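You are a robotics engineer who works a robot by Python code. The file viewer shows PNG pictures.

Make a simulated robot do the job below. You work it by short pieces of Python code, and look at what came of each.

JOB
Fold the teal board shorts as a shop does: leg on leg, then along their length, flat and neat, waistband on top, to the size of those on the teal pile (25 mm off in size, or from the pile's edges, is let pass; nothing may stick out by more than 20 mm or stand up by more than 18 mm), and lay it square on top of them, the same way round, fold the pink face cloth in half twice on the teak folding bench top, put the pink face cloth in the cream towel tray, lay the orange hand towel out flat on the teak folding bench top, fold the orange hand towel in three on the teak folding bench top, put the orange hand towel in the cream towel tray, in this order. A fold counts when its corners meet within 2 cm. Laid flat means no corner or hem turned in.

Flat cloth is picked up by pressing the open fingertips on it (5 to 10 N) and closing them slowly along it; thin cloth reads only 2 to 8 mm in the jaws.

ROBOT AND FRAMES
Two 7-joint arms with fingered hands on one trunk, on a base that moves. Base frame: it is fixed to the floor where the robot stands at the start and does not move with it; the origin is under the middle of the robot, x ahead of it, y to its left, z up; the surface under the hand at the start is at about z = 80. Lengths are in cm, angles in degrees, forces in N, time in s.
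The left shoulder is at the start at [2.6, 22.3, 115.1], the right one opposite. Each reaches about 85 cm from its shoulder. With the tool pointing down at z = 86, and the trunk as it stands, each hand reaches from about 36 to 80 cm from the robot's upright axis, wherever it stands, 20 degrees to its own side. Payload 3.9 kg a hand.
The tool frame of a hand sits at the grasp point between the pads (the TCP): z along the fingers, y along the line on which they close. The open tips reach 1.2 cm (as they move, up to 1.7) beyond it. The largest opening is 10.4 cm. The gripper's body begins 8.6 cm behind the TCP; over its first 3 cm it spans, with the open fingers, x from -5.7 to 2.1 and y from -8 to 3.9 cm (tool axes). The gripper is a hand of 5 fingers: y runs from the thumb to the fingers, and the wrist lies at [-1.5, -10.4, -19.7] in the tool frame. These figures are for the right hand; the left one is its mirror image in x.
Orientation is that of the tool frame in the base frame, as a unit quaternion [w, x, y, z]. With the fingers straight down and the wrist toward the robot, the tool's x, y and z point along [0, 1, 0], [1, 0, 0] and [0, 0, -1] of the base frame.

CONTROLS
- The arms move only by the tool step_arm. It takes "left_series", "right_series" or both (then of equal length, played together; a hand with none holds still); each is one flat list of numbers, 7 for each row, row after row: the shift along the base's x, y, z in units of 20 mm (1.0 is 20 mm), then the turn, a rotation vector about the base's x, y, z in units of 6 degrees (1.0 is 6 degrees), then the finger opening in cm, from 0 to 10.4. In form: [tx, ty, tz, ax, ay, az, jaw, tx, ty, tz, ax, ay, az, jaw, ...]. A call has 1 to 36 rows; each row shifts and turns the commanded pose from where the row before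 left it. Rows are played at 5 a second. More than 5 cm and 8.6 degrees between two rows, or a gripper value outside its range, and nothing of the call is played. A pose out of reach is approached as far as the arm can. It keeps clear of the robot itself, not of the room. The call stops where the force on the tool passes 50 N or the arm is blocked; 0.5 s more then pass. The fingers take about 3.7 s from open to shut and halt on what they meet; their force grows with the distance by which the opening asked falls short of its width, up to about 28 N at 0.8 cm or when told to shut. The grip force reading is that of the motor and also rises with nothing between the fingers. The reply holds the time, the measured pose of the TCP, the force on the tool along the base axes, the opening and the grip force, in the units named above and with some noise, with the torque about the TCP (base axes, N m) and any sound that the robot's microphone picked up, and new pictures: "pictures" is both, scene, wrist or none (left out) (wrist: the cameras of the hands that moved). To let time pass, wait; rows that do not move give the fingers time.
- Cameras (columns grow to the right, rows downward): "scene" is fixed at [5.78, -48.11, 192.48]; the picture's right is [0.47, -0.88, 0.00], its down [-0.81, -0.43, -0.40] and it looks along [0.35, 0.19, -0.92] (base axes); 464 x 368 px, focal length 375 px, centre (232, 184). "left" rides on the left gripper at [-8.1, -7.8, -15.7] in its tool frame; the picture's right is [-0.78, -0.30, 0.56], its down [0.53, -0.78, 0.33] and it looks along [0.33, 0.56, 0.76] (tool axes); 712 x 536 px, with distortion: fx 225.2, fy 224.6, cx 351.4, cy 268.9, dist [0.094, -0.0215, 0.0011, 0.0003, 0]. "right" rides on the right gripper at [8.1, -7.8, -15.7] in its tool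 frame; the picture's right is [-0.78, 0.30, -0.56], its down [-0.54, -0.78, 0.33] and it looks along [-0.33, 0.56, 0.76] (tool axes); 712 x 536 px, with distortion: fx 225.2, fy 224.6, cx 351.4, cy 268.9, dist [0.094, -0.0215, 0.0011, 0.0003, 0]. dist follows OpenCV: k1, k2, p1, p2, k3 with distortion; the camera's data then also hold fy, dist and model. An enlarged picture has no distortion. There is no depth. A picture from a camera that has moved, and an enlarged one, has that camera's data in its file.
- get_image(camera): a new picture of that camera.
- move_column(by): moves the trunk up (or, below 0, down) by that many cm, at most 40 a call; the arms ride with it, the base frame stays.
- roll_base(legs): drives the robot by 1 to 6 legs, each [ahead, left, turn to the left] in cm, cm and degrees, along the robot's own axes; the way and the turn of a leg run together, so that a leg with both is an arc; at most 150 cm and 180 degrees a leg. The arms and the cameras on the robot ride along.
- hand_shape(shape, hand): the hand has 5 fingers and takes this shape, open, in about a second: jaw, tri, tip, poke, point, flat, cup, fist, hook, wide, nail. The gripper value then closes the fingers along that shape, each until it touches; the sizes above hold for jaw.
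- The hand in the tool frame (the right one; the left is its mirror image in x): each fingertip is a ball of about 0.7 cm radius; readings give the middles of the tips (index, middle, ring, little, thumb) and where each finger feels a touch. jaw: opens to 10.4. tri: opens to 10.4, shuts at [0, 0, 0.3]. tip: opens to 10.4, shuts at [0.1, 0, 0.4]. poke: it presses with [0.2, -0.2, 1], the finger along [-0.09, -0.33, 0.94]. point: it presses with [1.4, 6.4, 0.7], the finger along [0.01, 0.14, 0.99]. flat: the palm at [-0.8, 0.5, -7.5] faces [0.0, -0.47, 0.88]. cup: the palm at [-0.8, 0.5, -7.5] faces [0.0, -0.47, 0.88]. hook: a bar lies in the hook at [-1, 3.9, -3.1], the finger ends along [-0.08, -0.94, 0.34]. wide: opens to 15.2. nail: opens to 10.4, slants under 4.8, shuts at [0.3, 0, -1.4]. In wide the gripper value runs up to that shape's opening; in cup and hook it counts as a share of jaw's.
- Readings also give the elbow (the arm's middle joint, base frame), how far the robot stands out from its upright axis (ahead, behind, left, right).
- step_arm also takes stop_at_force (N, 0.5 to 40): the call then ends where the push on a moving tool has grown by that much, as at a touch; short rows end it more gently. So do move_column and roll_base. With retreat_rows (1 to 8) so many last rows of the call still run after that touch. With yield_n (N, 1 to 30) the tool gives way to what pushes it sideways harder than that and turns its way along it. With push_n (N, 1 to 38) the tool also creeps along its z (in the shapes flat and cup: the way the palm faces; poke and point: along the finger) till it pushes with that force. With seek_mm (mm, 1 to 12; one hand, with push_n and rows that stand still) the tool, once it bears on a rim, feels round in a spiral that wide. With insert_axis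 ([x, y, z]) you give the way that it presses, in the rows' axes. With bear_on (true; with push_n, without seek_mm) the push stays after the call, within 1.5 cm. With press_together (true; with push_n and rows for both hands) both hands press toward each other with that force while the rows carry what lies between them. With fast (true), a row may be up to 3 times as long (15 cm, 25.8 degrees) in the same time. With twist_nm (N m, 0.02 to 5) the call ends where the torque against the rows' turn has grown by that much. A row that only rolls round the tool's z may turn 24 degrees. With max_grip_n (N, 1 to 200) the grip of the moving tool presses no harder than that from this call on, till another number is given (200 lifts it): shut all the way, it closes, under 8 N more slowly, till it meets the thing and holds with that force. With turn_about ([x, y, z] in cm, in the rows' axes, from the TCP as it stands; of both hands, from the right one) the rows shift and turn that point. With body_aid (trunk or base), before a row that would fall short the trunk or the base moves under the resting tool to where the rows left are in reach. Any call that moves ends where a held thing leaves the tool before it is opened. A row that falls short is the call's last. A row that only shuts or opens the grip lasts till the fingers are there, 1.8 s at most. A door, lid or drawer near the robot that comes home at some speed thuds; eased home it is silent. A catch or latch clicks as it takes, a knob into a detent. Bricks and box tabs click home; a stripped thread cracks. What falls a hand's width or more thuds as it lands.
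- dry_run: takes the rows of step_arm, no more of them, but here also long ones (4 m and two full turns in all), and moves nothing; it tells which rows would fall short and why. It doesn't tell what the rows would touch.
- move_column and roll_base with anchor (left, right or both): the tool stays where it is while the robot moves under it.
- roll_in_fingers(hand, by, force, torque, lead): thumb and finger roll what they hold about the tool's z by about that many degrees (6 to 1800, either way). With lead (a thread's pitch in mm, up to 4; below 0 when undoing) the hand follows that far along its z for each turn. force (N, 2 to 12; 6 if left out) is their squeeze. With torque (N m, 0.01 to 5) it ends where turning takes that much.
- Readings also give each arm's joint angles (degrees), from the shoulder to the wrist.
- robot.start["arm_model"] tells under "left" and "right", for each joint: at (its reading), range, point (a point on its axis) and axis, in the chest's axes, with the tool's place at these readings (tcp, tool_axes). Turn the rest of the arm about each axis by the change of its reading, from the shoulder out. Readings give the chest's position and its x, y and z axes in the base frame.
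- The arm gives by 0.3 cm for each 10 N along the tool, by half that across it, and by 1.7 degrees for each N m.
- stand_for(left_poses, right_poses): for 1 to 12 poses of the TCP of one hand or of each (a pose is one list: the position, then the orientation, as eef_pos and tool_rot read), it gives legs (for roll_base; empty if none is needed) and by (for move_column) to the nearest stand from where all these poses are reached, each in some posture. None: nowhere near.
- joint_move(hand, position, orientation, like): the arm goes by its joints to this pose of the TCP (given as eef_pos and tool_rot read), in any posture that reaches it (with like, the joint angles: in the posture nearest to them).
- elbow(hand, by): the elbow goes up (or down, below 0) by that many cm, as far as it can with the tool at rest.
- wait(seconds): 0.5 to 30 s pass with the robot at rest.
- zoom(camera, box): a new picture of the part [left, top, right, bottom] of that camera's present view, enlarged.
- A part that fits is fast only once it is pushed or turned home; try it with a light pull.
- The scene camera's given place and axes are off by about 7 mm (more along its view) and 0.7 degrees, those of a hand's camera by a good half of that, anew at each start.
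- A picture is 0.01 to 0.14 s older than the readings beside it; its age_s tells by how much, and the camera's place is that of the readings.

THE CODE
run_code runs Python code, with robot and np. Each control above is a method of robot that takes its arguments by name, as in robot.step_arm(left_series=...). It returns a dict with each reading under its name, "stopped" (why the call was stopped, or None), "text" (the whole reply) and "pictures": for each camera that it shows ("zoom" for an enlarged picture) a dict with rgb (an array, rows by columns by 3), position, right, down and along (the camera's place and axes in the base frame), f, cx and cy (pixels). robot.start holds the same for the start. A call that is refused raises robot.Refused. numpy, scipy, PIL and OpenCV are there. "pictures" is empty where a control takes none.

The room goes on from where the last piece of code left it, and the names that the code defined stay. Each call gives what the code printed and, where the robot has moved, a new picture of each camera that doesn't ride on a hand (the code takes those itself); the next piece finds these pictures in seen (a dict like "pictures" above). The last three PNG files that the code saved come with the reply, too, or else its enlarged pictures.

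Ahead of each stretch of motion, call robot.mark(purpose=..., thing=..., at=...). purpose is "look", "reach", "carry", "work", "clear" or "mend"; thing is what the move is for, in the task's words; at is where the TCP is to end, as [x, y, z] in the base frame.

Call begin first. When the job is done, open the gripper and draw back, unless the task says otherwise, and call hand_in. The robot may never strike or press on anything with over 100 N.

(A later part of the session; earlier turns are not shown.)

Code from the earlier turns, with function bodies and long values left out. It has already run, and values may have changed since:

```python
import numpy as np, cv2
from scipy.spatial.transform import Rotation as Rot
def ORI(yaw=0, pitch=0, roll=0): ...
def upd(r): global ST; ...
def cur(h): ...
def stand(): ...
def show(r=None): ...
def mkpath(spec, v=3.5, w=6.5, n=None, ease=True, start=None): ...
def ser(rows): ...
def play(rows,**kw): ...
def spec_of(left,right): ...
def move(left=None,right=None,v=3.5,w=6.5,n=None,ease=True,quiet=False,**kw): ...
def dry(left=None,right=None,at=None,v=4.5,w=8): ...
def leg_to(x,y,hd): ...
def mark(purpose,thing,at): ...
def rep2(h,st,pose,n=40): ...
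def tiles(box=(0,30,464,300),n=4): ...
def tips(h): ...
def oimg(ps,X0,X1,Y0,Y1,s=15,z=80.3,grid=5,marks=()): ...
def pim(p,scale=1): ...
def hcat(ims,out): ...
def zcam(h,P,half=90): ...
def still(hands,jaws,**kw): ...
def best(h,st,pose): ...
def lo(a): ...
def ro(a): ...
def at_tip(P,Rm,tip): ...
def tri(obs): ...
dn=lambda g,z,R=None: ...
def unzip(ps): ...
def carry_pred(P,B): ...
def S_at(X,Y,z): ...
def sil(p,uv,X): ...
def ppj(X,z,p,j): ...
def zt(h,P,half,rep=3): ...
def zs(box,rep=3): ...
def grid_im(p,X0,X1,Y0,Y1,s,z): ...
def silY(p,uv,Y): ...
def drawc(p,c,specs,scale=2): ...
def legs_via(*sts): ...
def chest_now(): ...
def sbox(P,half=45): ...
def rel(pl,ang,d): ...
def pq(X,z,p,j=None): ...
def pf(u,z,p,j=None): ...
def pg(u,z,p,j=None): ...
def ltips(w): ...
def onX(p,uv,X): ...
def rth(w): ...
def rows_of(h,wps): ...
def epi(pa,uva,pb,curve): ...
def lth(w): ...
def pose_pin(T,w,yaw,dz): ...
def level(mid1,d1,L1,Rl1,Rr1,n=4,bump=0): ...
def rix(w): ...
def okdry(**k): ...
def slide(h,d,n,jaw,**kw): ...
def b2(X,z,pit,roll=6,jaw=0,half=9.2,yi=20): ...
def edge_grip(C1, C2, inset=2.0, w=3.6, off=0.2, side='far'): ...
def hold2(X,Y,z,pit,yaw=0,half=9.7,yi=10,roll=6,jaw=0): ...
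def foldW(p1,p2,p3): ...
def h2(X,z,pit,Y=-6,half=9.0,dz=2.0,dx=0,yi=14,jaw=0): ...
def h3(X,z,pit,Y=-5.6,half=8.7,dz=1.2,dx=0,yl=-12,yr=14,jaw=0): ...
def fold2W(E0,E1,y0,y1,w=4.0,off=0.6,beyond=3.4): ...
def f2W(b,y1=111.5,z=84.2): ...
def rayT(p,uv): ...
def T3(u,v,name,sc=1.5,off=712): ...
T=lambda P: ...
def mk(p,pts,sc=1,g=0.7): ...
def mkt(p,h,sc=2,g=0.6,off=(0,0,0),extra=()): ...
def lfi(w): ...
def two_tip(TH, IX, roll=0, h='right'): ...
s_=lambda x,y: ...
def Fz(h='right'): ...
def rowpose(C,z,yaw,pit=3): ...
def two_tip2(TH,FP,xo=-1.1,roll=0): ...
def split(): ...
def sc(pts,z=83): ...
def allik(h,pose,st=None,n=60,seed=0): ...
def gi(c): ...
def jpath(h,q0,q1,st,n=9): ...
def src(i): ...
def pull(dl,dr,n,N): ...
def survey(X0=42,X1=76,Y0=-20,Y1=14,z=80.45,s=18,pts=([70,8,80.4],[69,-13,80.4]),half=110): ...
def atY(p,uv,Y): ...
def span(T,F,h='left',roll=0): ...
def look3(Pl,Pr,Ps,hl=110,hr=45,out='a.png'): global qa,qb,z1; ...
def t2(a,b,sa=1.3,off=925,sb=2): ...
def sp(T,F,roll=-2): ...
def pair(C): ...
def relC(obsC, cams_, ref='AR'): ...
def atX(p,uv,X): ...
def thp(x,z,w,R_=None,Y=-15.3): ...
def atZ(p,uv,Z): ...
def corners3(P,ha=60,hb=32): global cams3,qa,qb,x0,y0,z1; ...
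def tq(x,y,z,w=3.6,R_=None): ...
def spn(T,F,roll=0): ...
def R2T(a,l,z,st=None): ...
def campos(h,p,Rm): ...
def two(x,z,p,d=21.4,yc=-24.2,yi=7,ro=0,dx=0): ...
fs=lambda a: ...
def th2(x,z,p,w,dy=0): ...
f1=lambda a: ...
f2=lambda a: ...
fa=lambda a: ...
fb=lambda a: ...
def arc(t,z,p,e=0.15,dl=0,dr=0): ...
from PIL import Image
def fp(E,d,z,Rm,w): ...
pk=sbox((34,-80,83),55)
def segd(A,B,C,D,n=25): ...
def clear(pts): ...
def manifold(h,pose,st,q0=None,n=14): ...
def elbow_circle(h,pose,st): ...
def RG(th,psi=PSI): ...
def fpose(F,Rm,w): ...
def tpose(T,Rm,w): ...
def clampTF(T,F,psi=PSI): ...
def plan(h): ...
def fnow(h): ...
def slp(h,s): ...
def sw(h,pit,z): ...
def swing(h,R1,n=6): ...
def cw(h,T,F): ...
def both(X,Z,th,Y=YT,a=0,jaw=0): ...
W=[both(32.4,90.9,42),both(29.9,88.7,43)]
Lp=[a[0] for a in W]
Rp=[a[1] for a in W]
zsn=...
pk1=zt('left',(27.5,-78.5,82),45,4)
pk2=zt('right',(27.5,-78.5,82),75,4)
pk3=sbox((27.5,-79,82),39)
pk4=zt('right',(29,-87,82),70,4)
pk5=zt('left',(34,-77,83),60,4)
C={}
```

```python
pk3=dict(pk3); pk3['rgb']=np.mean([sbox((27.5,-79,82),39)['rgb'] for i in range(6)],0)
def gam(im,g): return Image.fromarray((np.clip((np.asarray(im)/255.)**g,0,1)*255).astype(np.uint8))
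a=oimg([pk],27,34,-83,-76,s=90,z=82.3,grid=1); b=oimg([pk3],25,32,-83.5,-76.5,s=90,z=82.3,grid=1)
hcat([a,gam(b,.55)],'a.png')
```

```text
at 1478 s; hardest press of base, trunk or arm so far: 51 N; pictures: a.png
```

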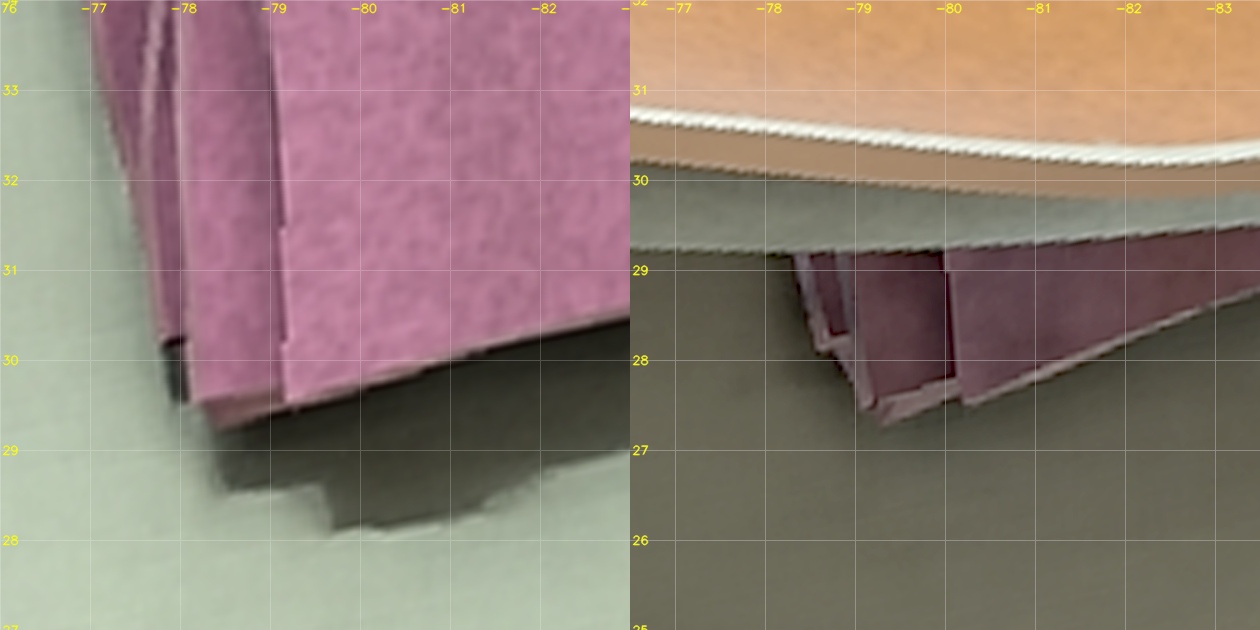

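```python
TH={h:tips(h)[4] for h in ('left','right')}; print(TH)
def rel(h,dx,dz,th,w_,dy=0): return tpose(TH[h]+[dx,dy,dz],RG(th),w_)
seq1=[(0,0,43,1.8),(0,-0.1,43,3.6),(-0.5,0,45,5.0),(-2.0,0.2,48,5.8)]
seq2=[(-4.0,0.4,52,6),(-6.5,0.5,55,6)]
Lp=[rel('left',*a) for a in seq1]; Rp=[rel('right',*a) for a in seq1]
L2=[rel('left',*a) for a in seq2]; R2=[rel('right',*a) for a in seq2]
print(np.round([a[0] for a in Lp+L2],1))
if okdry(left=Lp+L2,right=Rp+R2):
    mark('clear','orange hand towel: let go in the tray',L2[-1][0])
    r=move(left=Lp,right=Rp,n=12,ease=False)
    fl=robot.get_image(camera='left')['pictures']['left']; fr=robot.get_image(camera='right')['pictures']['right']
    hcat([mk(fl,[],1,.6),mk(fr,[],1,.6)],'a.png')
    zsn=sbox((34,-80,85),55); mk(zsn,[],2,.7).save('b.png'); oimg([zsn],18,50,-100,-60,s=22,z=85,grid=5).save('c.png')
    print(tips('left').round(1),tips('right').round(1))
```

```text
{'left': array([ 29.28, -69.97,  87.67]), 'right': array([ 29.32, -89.05,  87.56])}
[[ 30.2 -69.9  89.1]
 [ 30.9 -69.9  89.6]
 [ 30.9 -69.9  90.2]
 [ 29.9 -69.9  90.5]
 [ 28.1 -69.9  90.6]
 [ 25.7 -69.9  90.6]]
stopped: None
t 1480.7 stand [ -5.82 -29.61 -41.8 ] chest z 118.19
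left [ 29.86 -69.93  90.58] ypr [  0.5  41.8 -20.3] w 5.79 gf 0.1 F [-0.4 -0.5 -0.7] elb [ 25. -35.  97.] q [  52   -8  -82   76  -33 -106  106]
right [ 29.84 -88.96  90.4 ] ypr [ -0.4  42.2 -19.8] w 5.79 gf 0.1 F [ 1.5 -0.8 -0.4] elb [-20. -77. 103.] q [ 53  45 -66  81 -30  -6  81]
[[ 32.6 -70.6  92.8]
 [ 33.1 -69.   92.4]
 [ 33.2 -67.3  92.3]
 [ 32.9 -65.6  92.9]
 [ 27.2 -70.1  88. ]] [[ 32.9 -88.5  92.4]
 [ 32.5 -90.2  92.8]
 [ 31.8 -91.6  93.5]
 [ 30.9 -92.7  94.9]
 [ 27.3 -89.   87.7]]
at 1481 s; hardest press of base, trunk or arm so far: 51 N; pictures: scene, a.png, b.png, c.png
```

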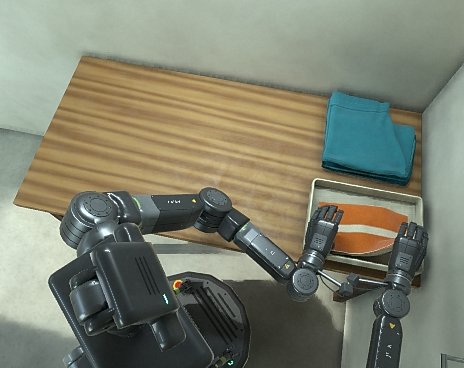

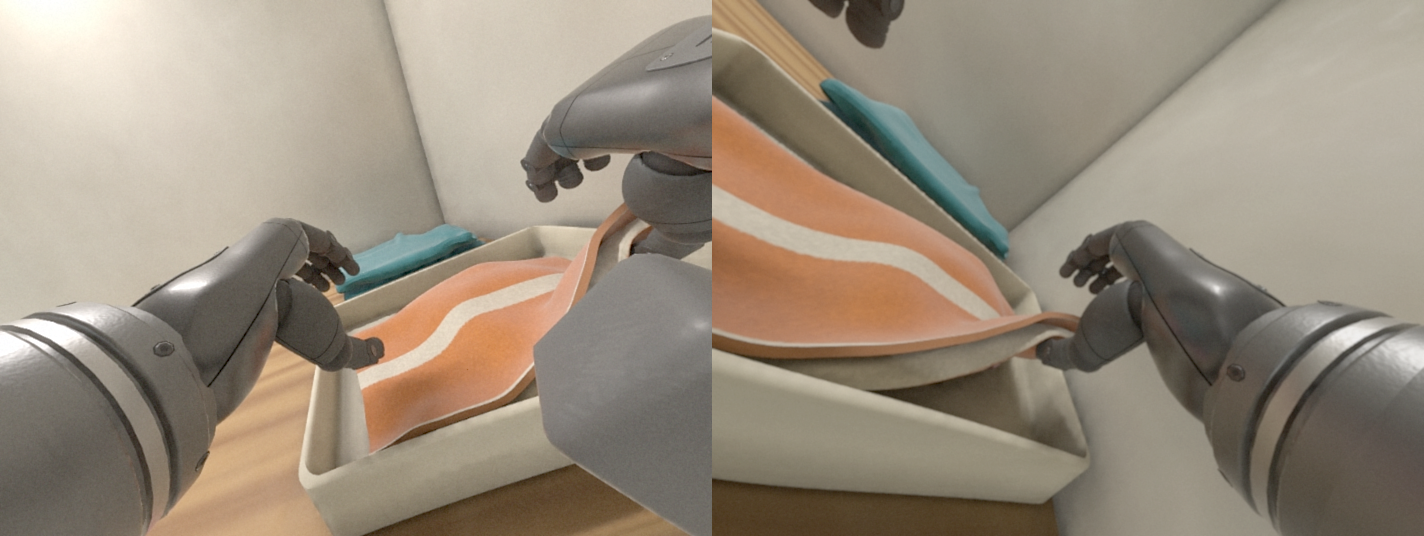

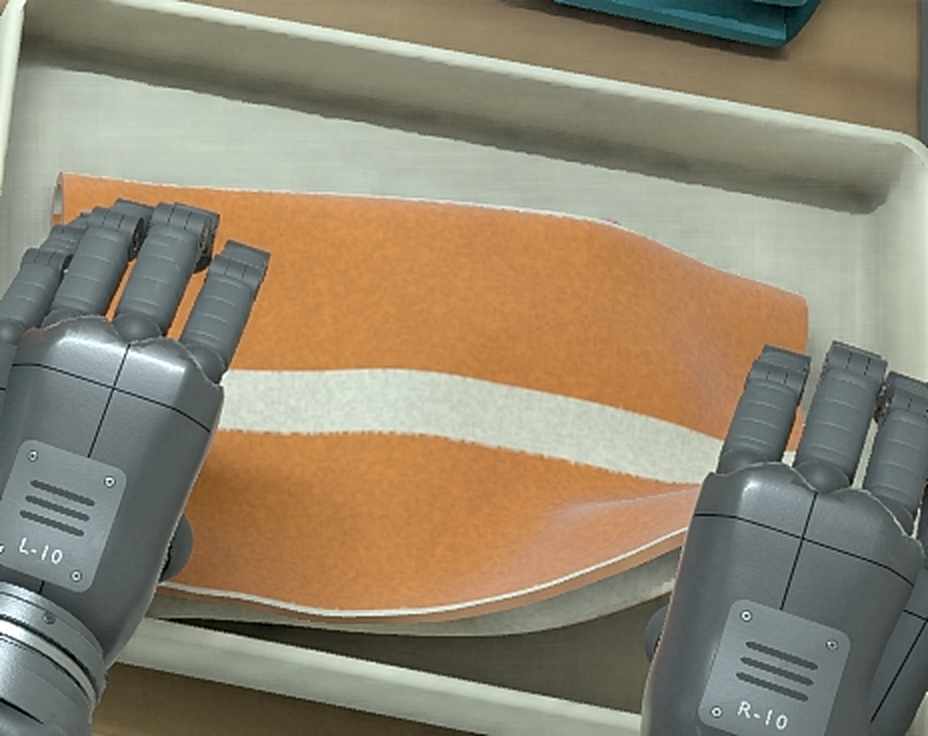

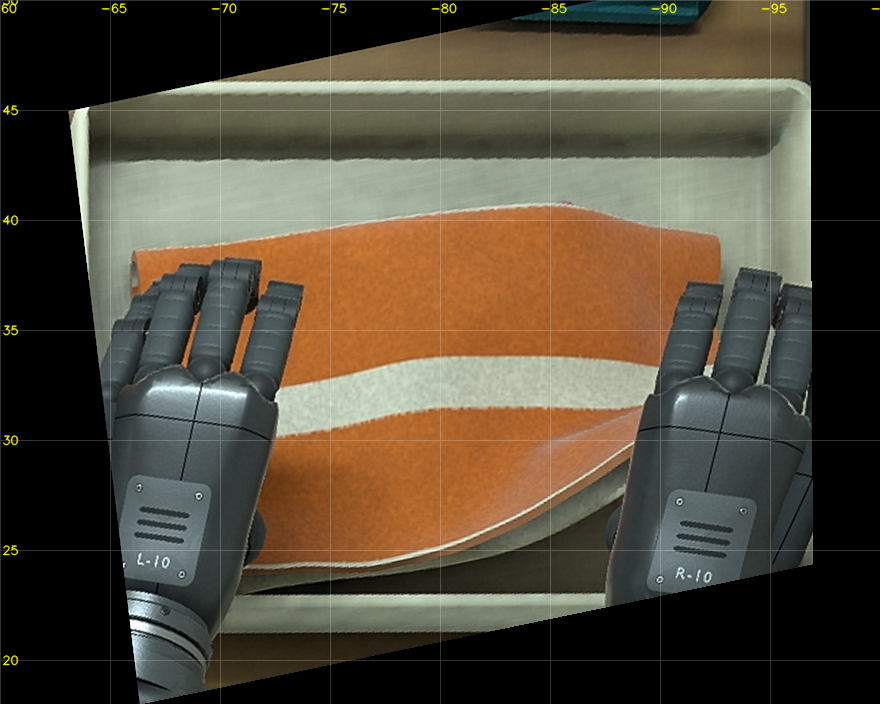

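```python
R2=[rel('right',-3.6,0.2,52,6,0.2),rel('right',-5.6,0.3,56,6,0.6)]
pl,Rl=cur('left')
L2=[(pl+[0,0.8,1.5],RG(52),5.8),(pl+[0,2.0,3.0],RG(56),5.8)]
if okdry(left=L2,right=R2):
    r=move(left=L2,right=R2,v=0.8)
    fl=robot.get_image(camera='left')['pictures']['left']; fr=robot.get_image(camera='right')['pictures']['right']
    hcat([mk(fl,[],1,.6),mk(fr,[],1,.6)],'a.png')
    zsn=sbox((34,-80,85),55); mk(zsn,[],2,.7).save('b.png')
    print(tips('left').round(1),tips('right').round(1))
```

```text
stopped: None
t 1482.7 stand [ -5.82 -29.61 -41.8 ] chest z 118.17
left [ 29.84 -67.93  93.58] ypr [ -0.2  33.8 -20.1] w 5.79 gf 0.0 F [-0.7 -0.6 -0.6] elb [ 28. -35. 100.] q [  58   -3  -82   88  -19 -112  106]
right [ 26.69 -88.4   90.24] ypr [  0.2  34.1 -20.2] w 5.92 gf 0.1 F [ 1.6 -0.6 -0.1] elb [-21. -79. 110.] q [ 69  53 -89  88 -16 -12  79]
[[ 32.9 -68.7  95.4]
 [ 33.3 -67.1  95. ]
 [ 33.4 -65.4  94.8]
 [ 33.2 -63.6  95.5]
 [ 26.8 -68.1  91.4]] [[ 30.1 -88.   91.8]
 [ 29.7 -89.6  92.3]
 [ 29.2 -91.   93.1]
 [ 28.5 -92.   94.6]
 [ 23.7 -88.6  87.8]]
at 1483 s; hardest press of base, trunk or arm so far: 51 N; pictures: scene, a.png, b.png
```

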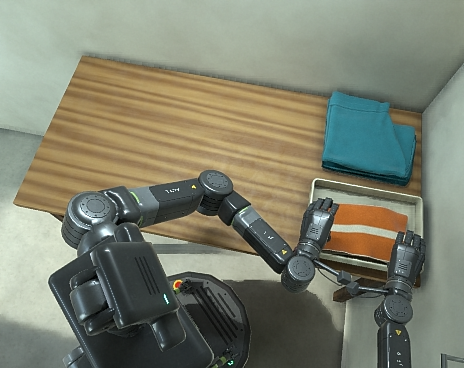

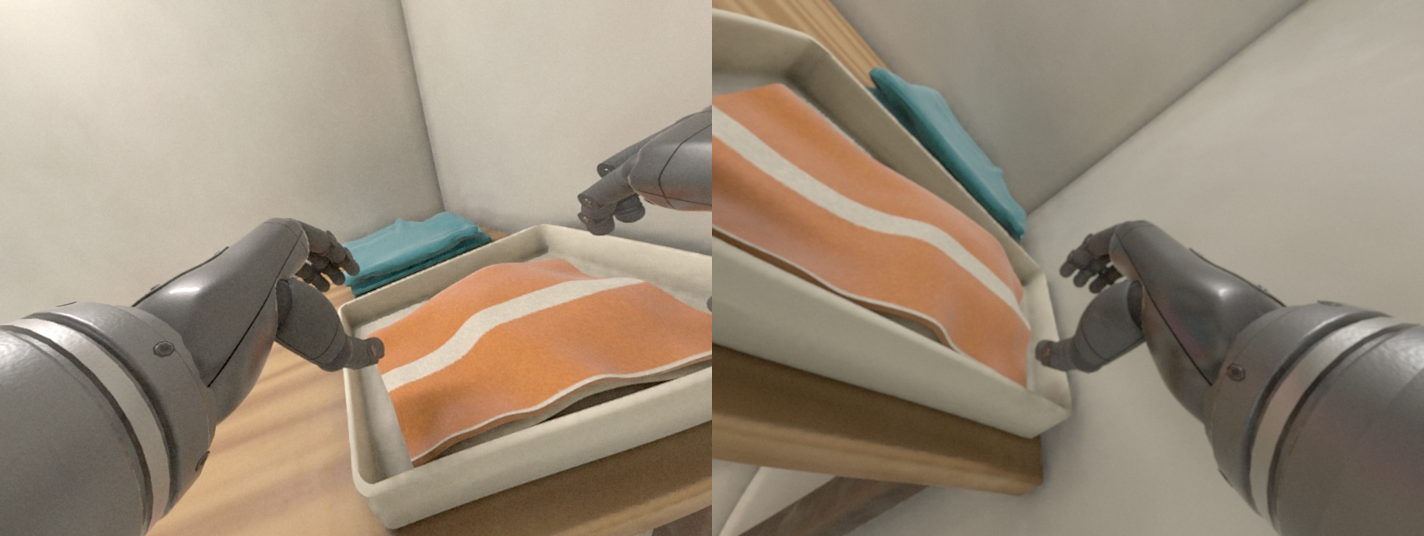

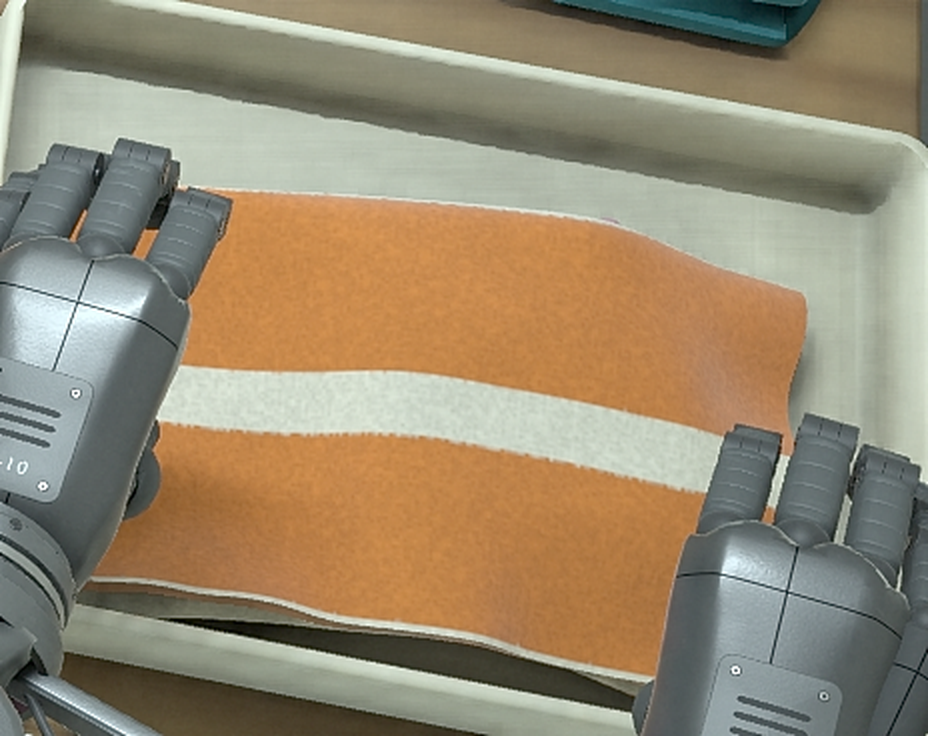

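```python
pl,Rl=cur('left'); pr,Rr=cur('right')
Lp=[(pl+[0,5,3],ORI(-26,30,-8),6),((29,-53,99),ORI(-32,26,0),6)]
Rp=[(pr+[0.5,1.0,4],ORI(-8,30,-12),6),((28,-83,98.5),ORI(-22,20,0),6)]
if okdry(left=Lp,right=Rp):
    mark('clear','orange hand towel',Rp[-1][0])
    r=move(left=Lp,right=Rp,v=2.0,w=5,stop_at_force=None) if False else move(left=Lp,right=Rp,v=2.0,w=5)
    cR=zt('right',(24.5,-92.5,82),55,3); cL=zt('left',(24.5,-66.5,82),60,3)
    hcat([mk(cL,[],1,.55),mk(cR,[],1,.55)],'a.png')
    fl=robot.get_image(camera='left')['pictures']['left']; fr=robot.get_image(camera='right')['pictures']['right']
    hcat([mk(fl,[],1,.6),mk(fr,[],1,.6)],'b.png')
    zsn=sbox((33,-79,84),58); mk(zsn,[],2,.7).save('c.png')
```

```text
stopped: None
t 1485.6 stand [ -5.82 -29.61 -41.8 ] chest z 118.11
left [ 29.06 -52.97  99.07] ypr [-31.8  26.4  -0.1] w 5.92 gf 0.2 F [-0.4 -0.5 -0.6] elb [ 29. -24.  93.] q [  40   12  -58  133  -22 -115   55]
right [ 28.02 -82.93  98.5 ] ypr [-21.9  19.9   0.1] w 5.92 gf 0.1 F [ 0.8 -0.3 -0.5] elb [-16. -79. 126.] q [ 112   43 -127   98   39  -26   77]
at 1486 s; hardest press of base, trunk or arm so far: 51 N; pictures: scene, a.png, b.png, c.png
```

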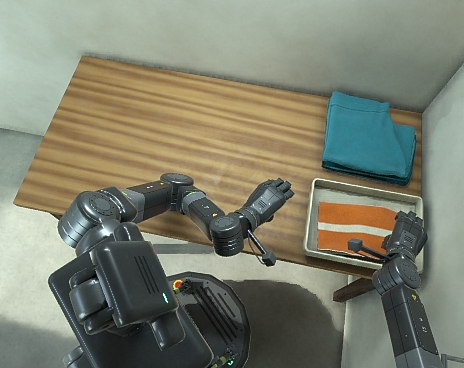

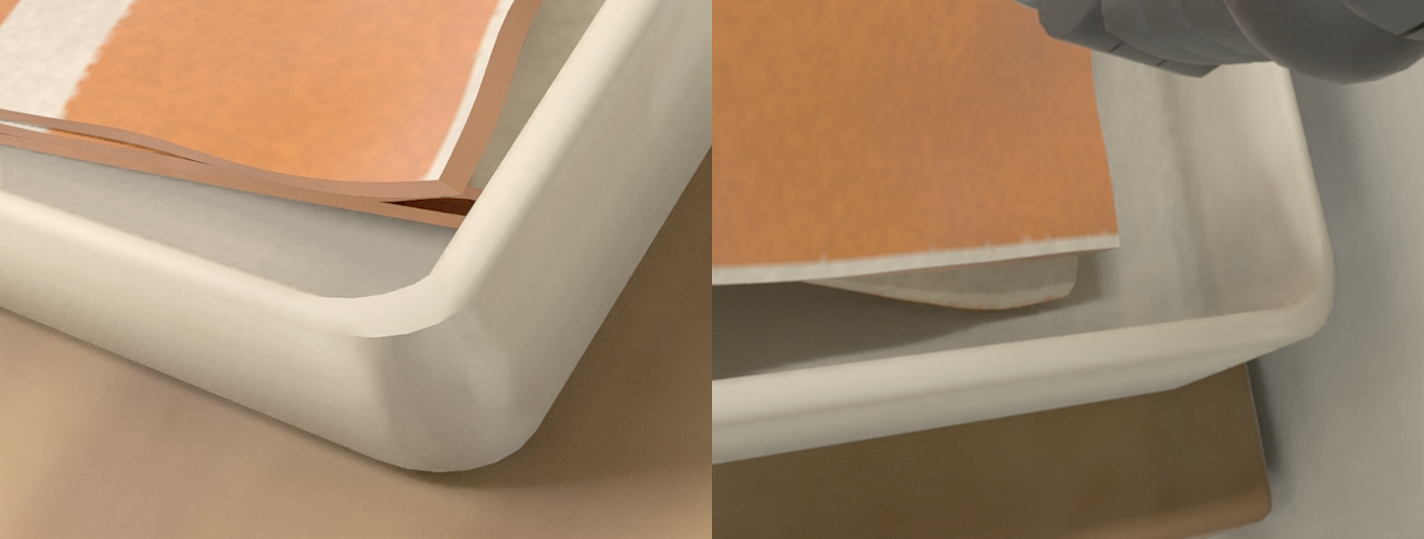

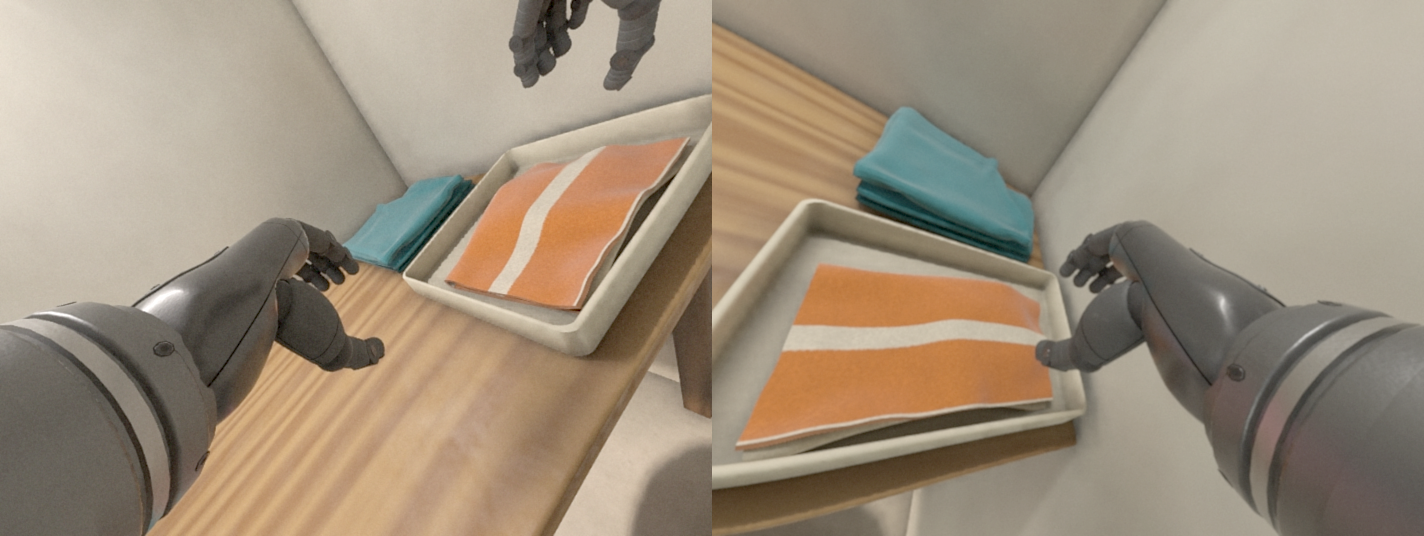

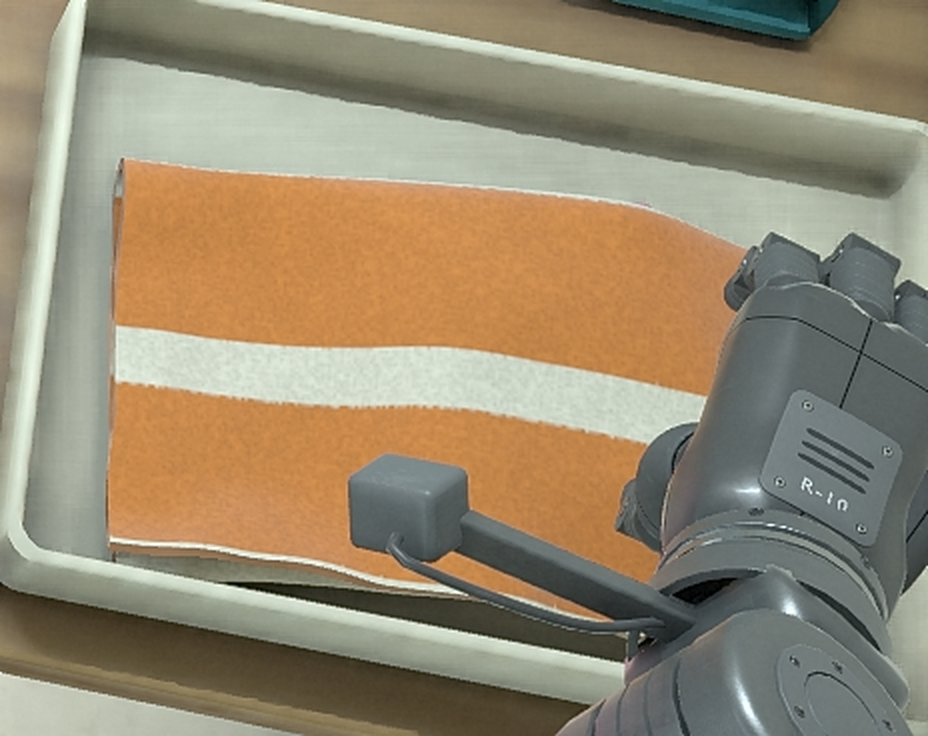

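```python
e1=zt('left',(39,-66.8,81.3),30,4); e2=zt('right',(24.5,-66.8,81.8),45,4)
e3=zt('left',(25,-93,82.5),25,4); e4=zt('right',(39,-67,81.5),35,4)
hcat([mk(e1,[],1,.6),mk(e4,[],1,.6)],'a.png'); hcat([mk(e2,[],1,.6),mk(e3,[],1,.6)],'b.png')
s1=sbox((32,-68,82),39); s1['rgb']=np.mean([sbox((32,-68,82),39)['rgb'] for i in range(4)],0)
oimg([s1],21,43,-74,-62,s=44,z=81.5,grid=2).save('c.png')
```

```text
at 1486 s; hardest press of base, trunk or arm so far: 51 N; pictures: a.png, b.png, c.png
```

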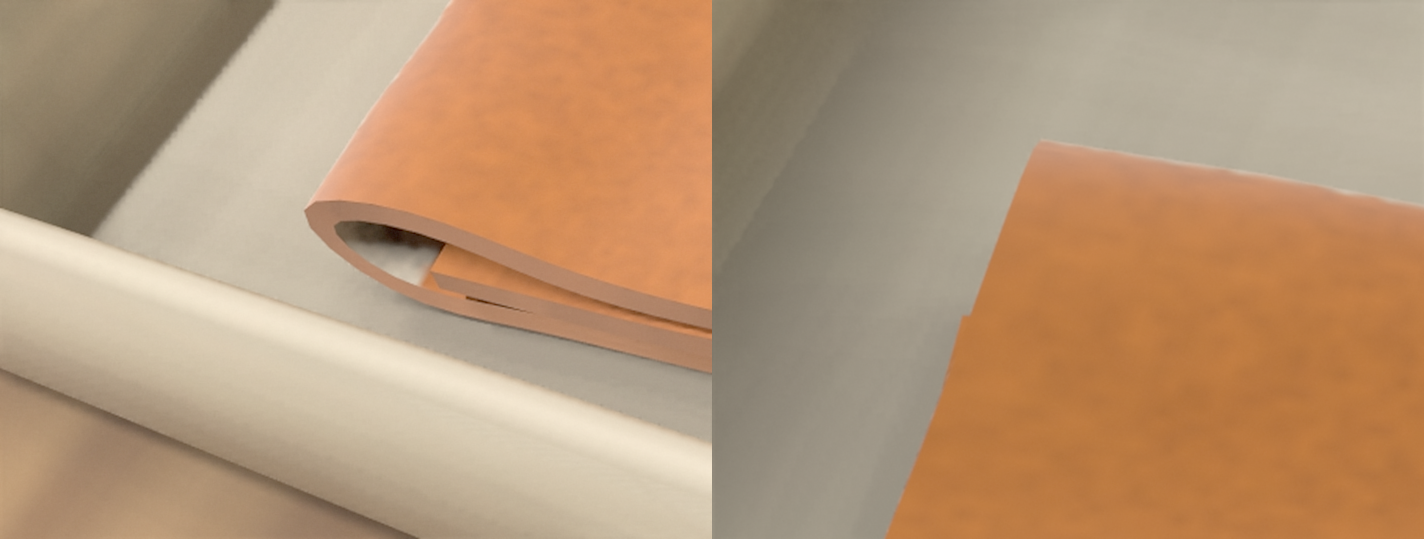

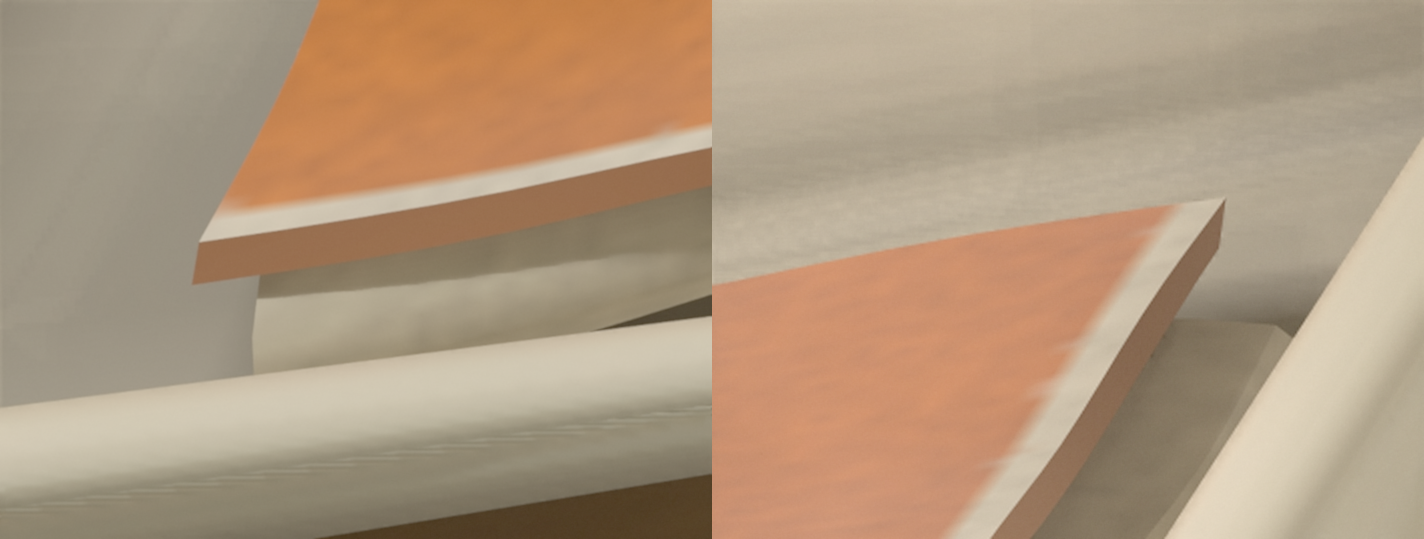

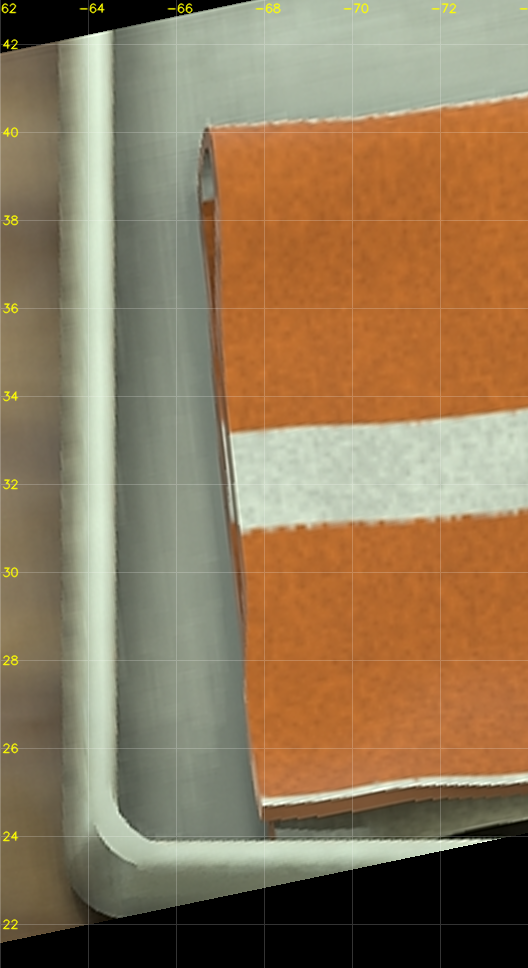

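```python
A=lambda *a: np.array(a,float)
print('inner L corner',tri([(e1,A(431,271)),(e4,A(250,317))]))
print('crease2 L nose',tri([(e1,A(308,206)),(e4,A(328,142))]))
print('top L corner',tri([(cL,A(438,181)),(e2,A(200,242))]),tri([(cL,A(460,193)),(e2,A(193,284))]))
print('top R corner',tri([(e3,A(514,198)),(cR,A(408,246))]))
print('crease1 R end',tri([(e3,A(562,324)),(cR,A(363,283))]), [atZ(cR,(358,297),z).round(2) for z in (81,81.5)])
print('inner/crease by plane',atZ(e1,(431,271),81.3).round(2),atZ(e1,(305,212),81.8).round(2))
```

```text
inner L corner (array([ 37.7 , -66.61,  82.02]), [8.6, 10.6])
crease2 L nose (array([ 39.34, -66.62,  82.8 ]), [8.0, 10.1])
top L corner (array([ 24.07, -67.62,  83.27]), [12.8, 21.3]) (array([ 23.84, -67.66,  82.99]), [12.4, 20.5])
top R corner (array([ 24.86, -94.08,  82.05]), [23.3, 5.5])
crease1 R end (array([ 24.39, -93.27,  81.32]), [18.7, 4.4]) [array([ 24.28, -93.31,  81.  ]), array([ 24.19, -92.93,  81.5 ])]
inner/crease by plane [ 38.21 -66.98  81.3 ] [ 40.15 -67.04  81.8 ]
at 1486 s; hardest press of base, trunk or arm so far: 51 N; pictures: none, as the robot has not moved
```

```python
stE=(-22,-18,-14)
c=stand(); Rz=Rot.from_euler('z',stE[2]-c[2],degrees=True).as_matrix()
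pe=Rz@(cur('right')[0]-[c[0],c[1],0])+[stE[0],stE[1],0]; print(pe.round(1),leg_to(*stE))
mark('clear','orange hand towel and cream towel tray',pe)
r=upd(robot.roll_base(legs=[leg_to(*stE)])); show(r)
r=upd(robot.wait(seconds=1.5))
z1=sbox((33,-79,84),58); z2=sbox((66,-80,86),58)
mk(z1,[],2,.8).save('a.png'); mk(z2,[],2,.7).save('b.png')
fr=zt('right',(60,-75,85),110,2); mk(fr,[],1,.6).save('c.png')
```

```text
[ 32.8 -49.4  98.5] [-19.932553773609925, 2.7163599805729852, 27.799999999999997]
stopped: None
t 1488.1 stand [-22.3  -17.29 -13.7 ] chest z 118.12
left [ 19.87 -22.2   98.98] ypr [-3.8 26.2  0. ] w 5.92 gf 0.1 F [-0.3 -0.6 -1. ] elb [ 6.  4. 93.] q [  40   12  -58  133  -22 -115   55]
right [ 33.   -49.1   98.51] ypr [ 6.  19.7  0.3] w 5.92 gf 0.0 F [ 1.3  0.4 -0.7] elb [ -8. -66. 126.] q [ 112   43 -127   98   40  -26   76]
at 1490 s; hardest press of base, trunk or arm so far: 51 N; pictures: scene, a.png, b.png, c.png
```

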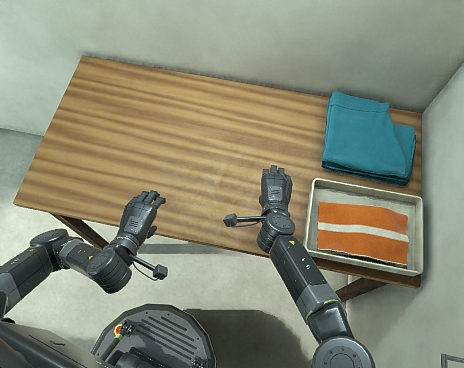

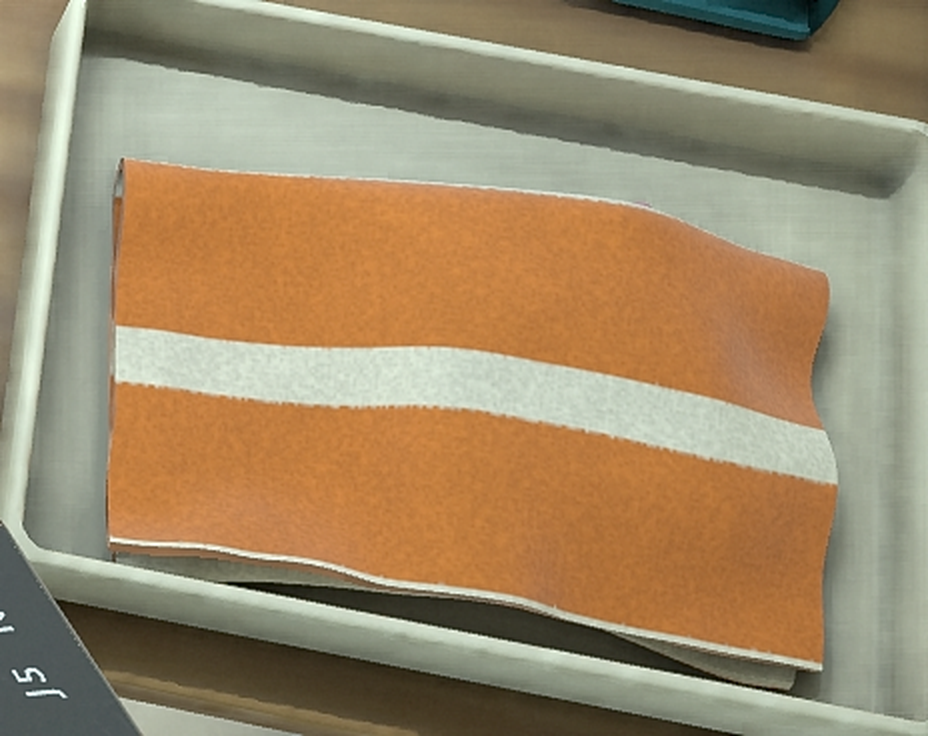

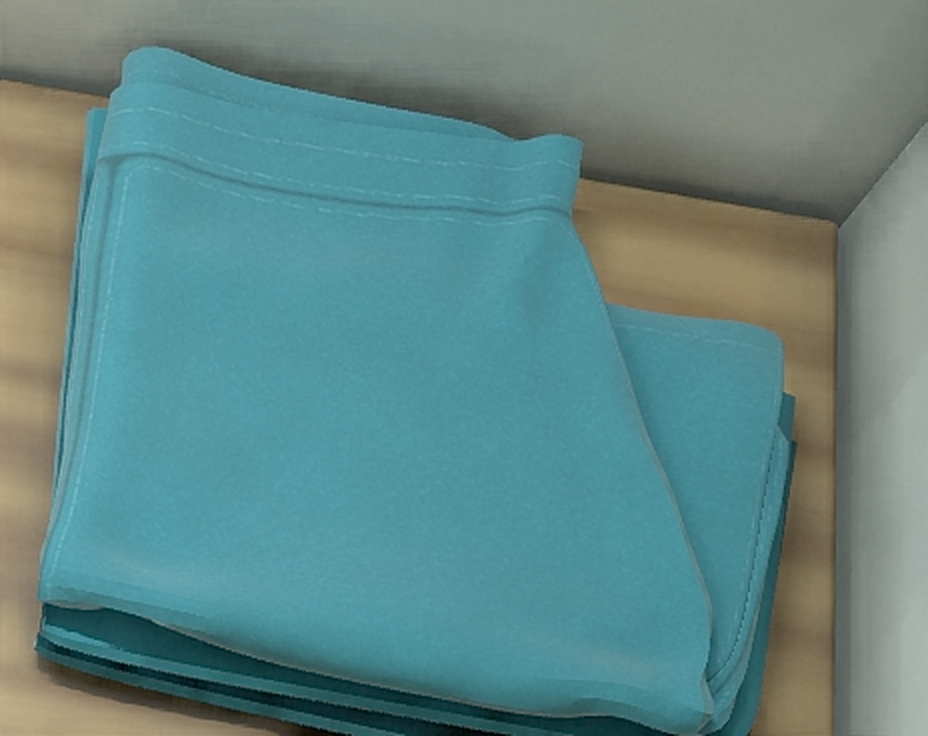

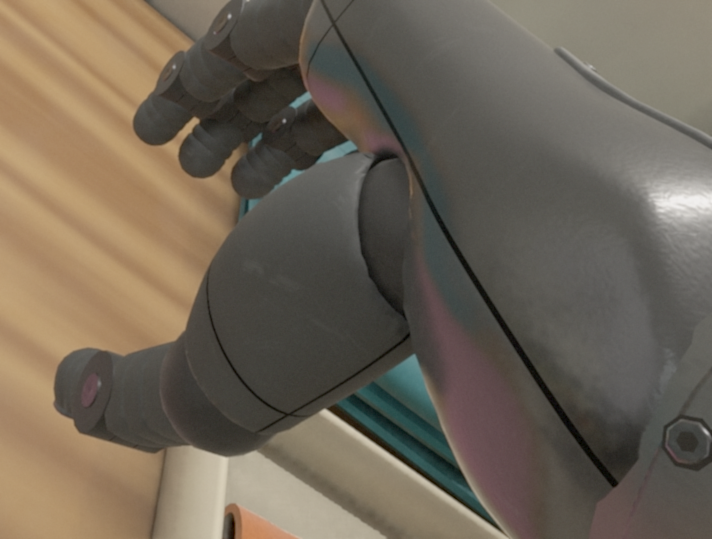

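Request:
hand_in()

```text
Handed in.
```

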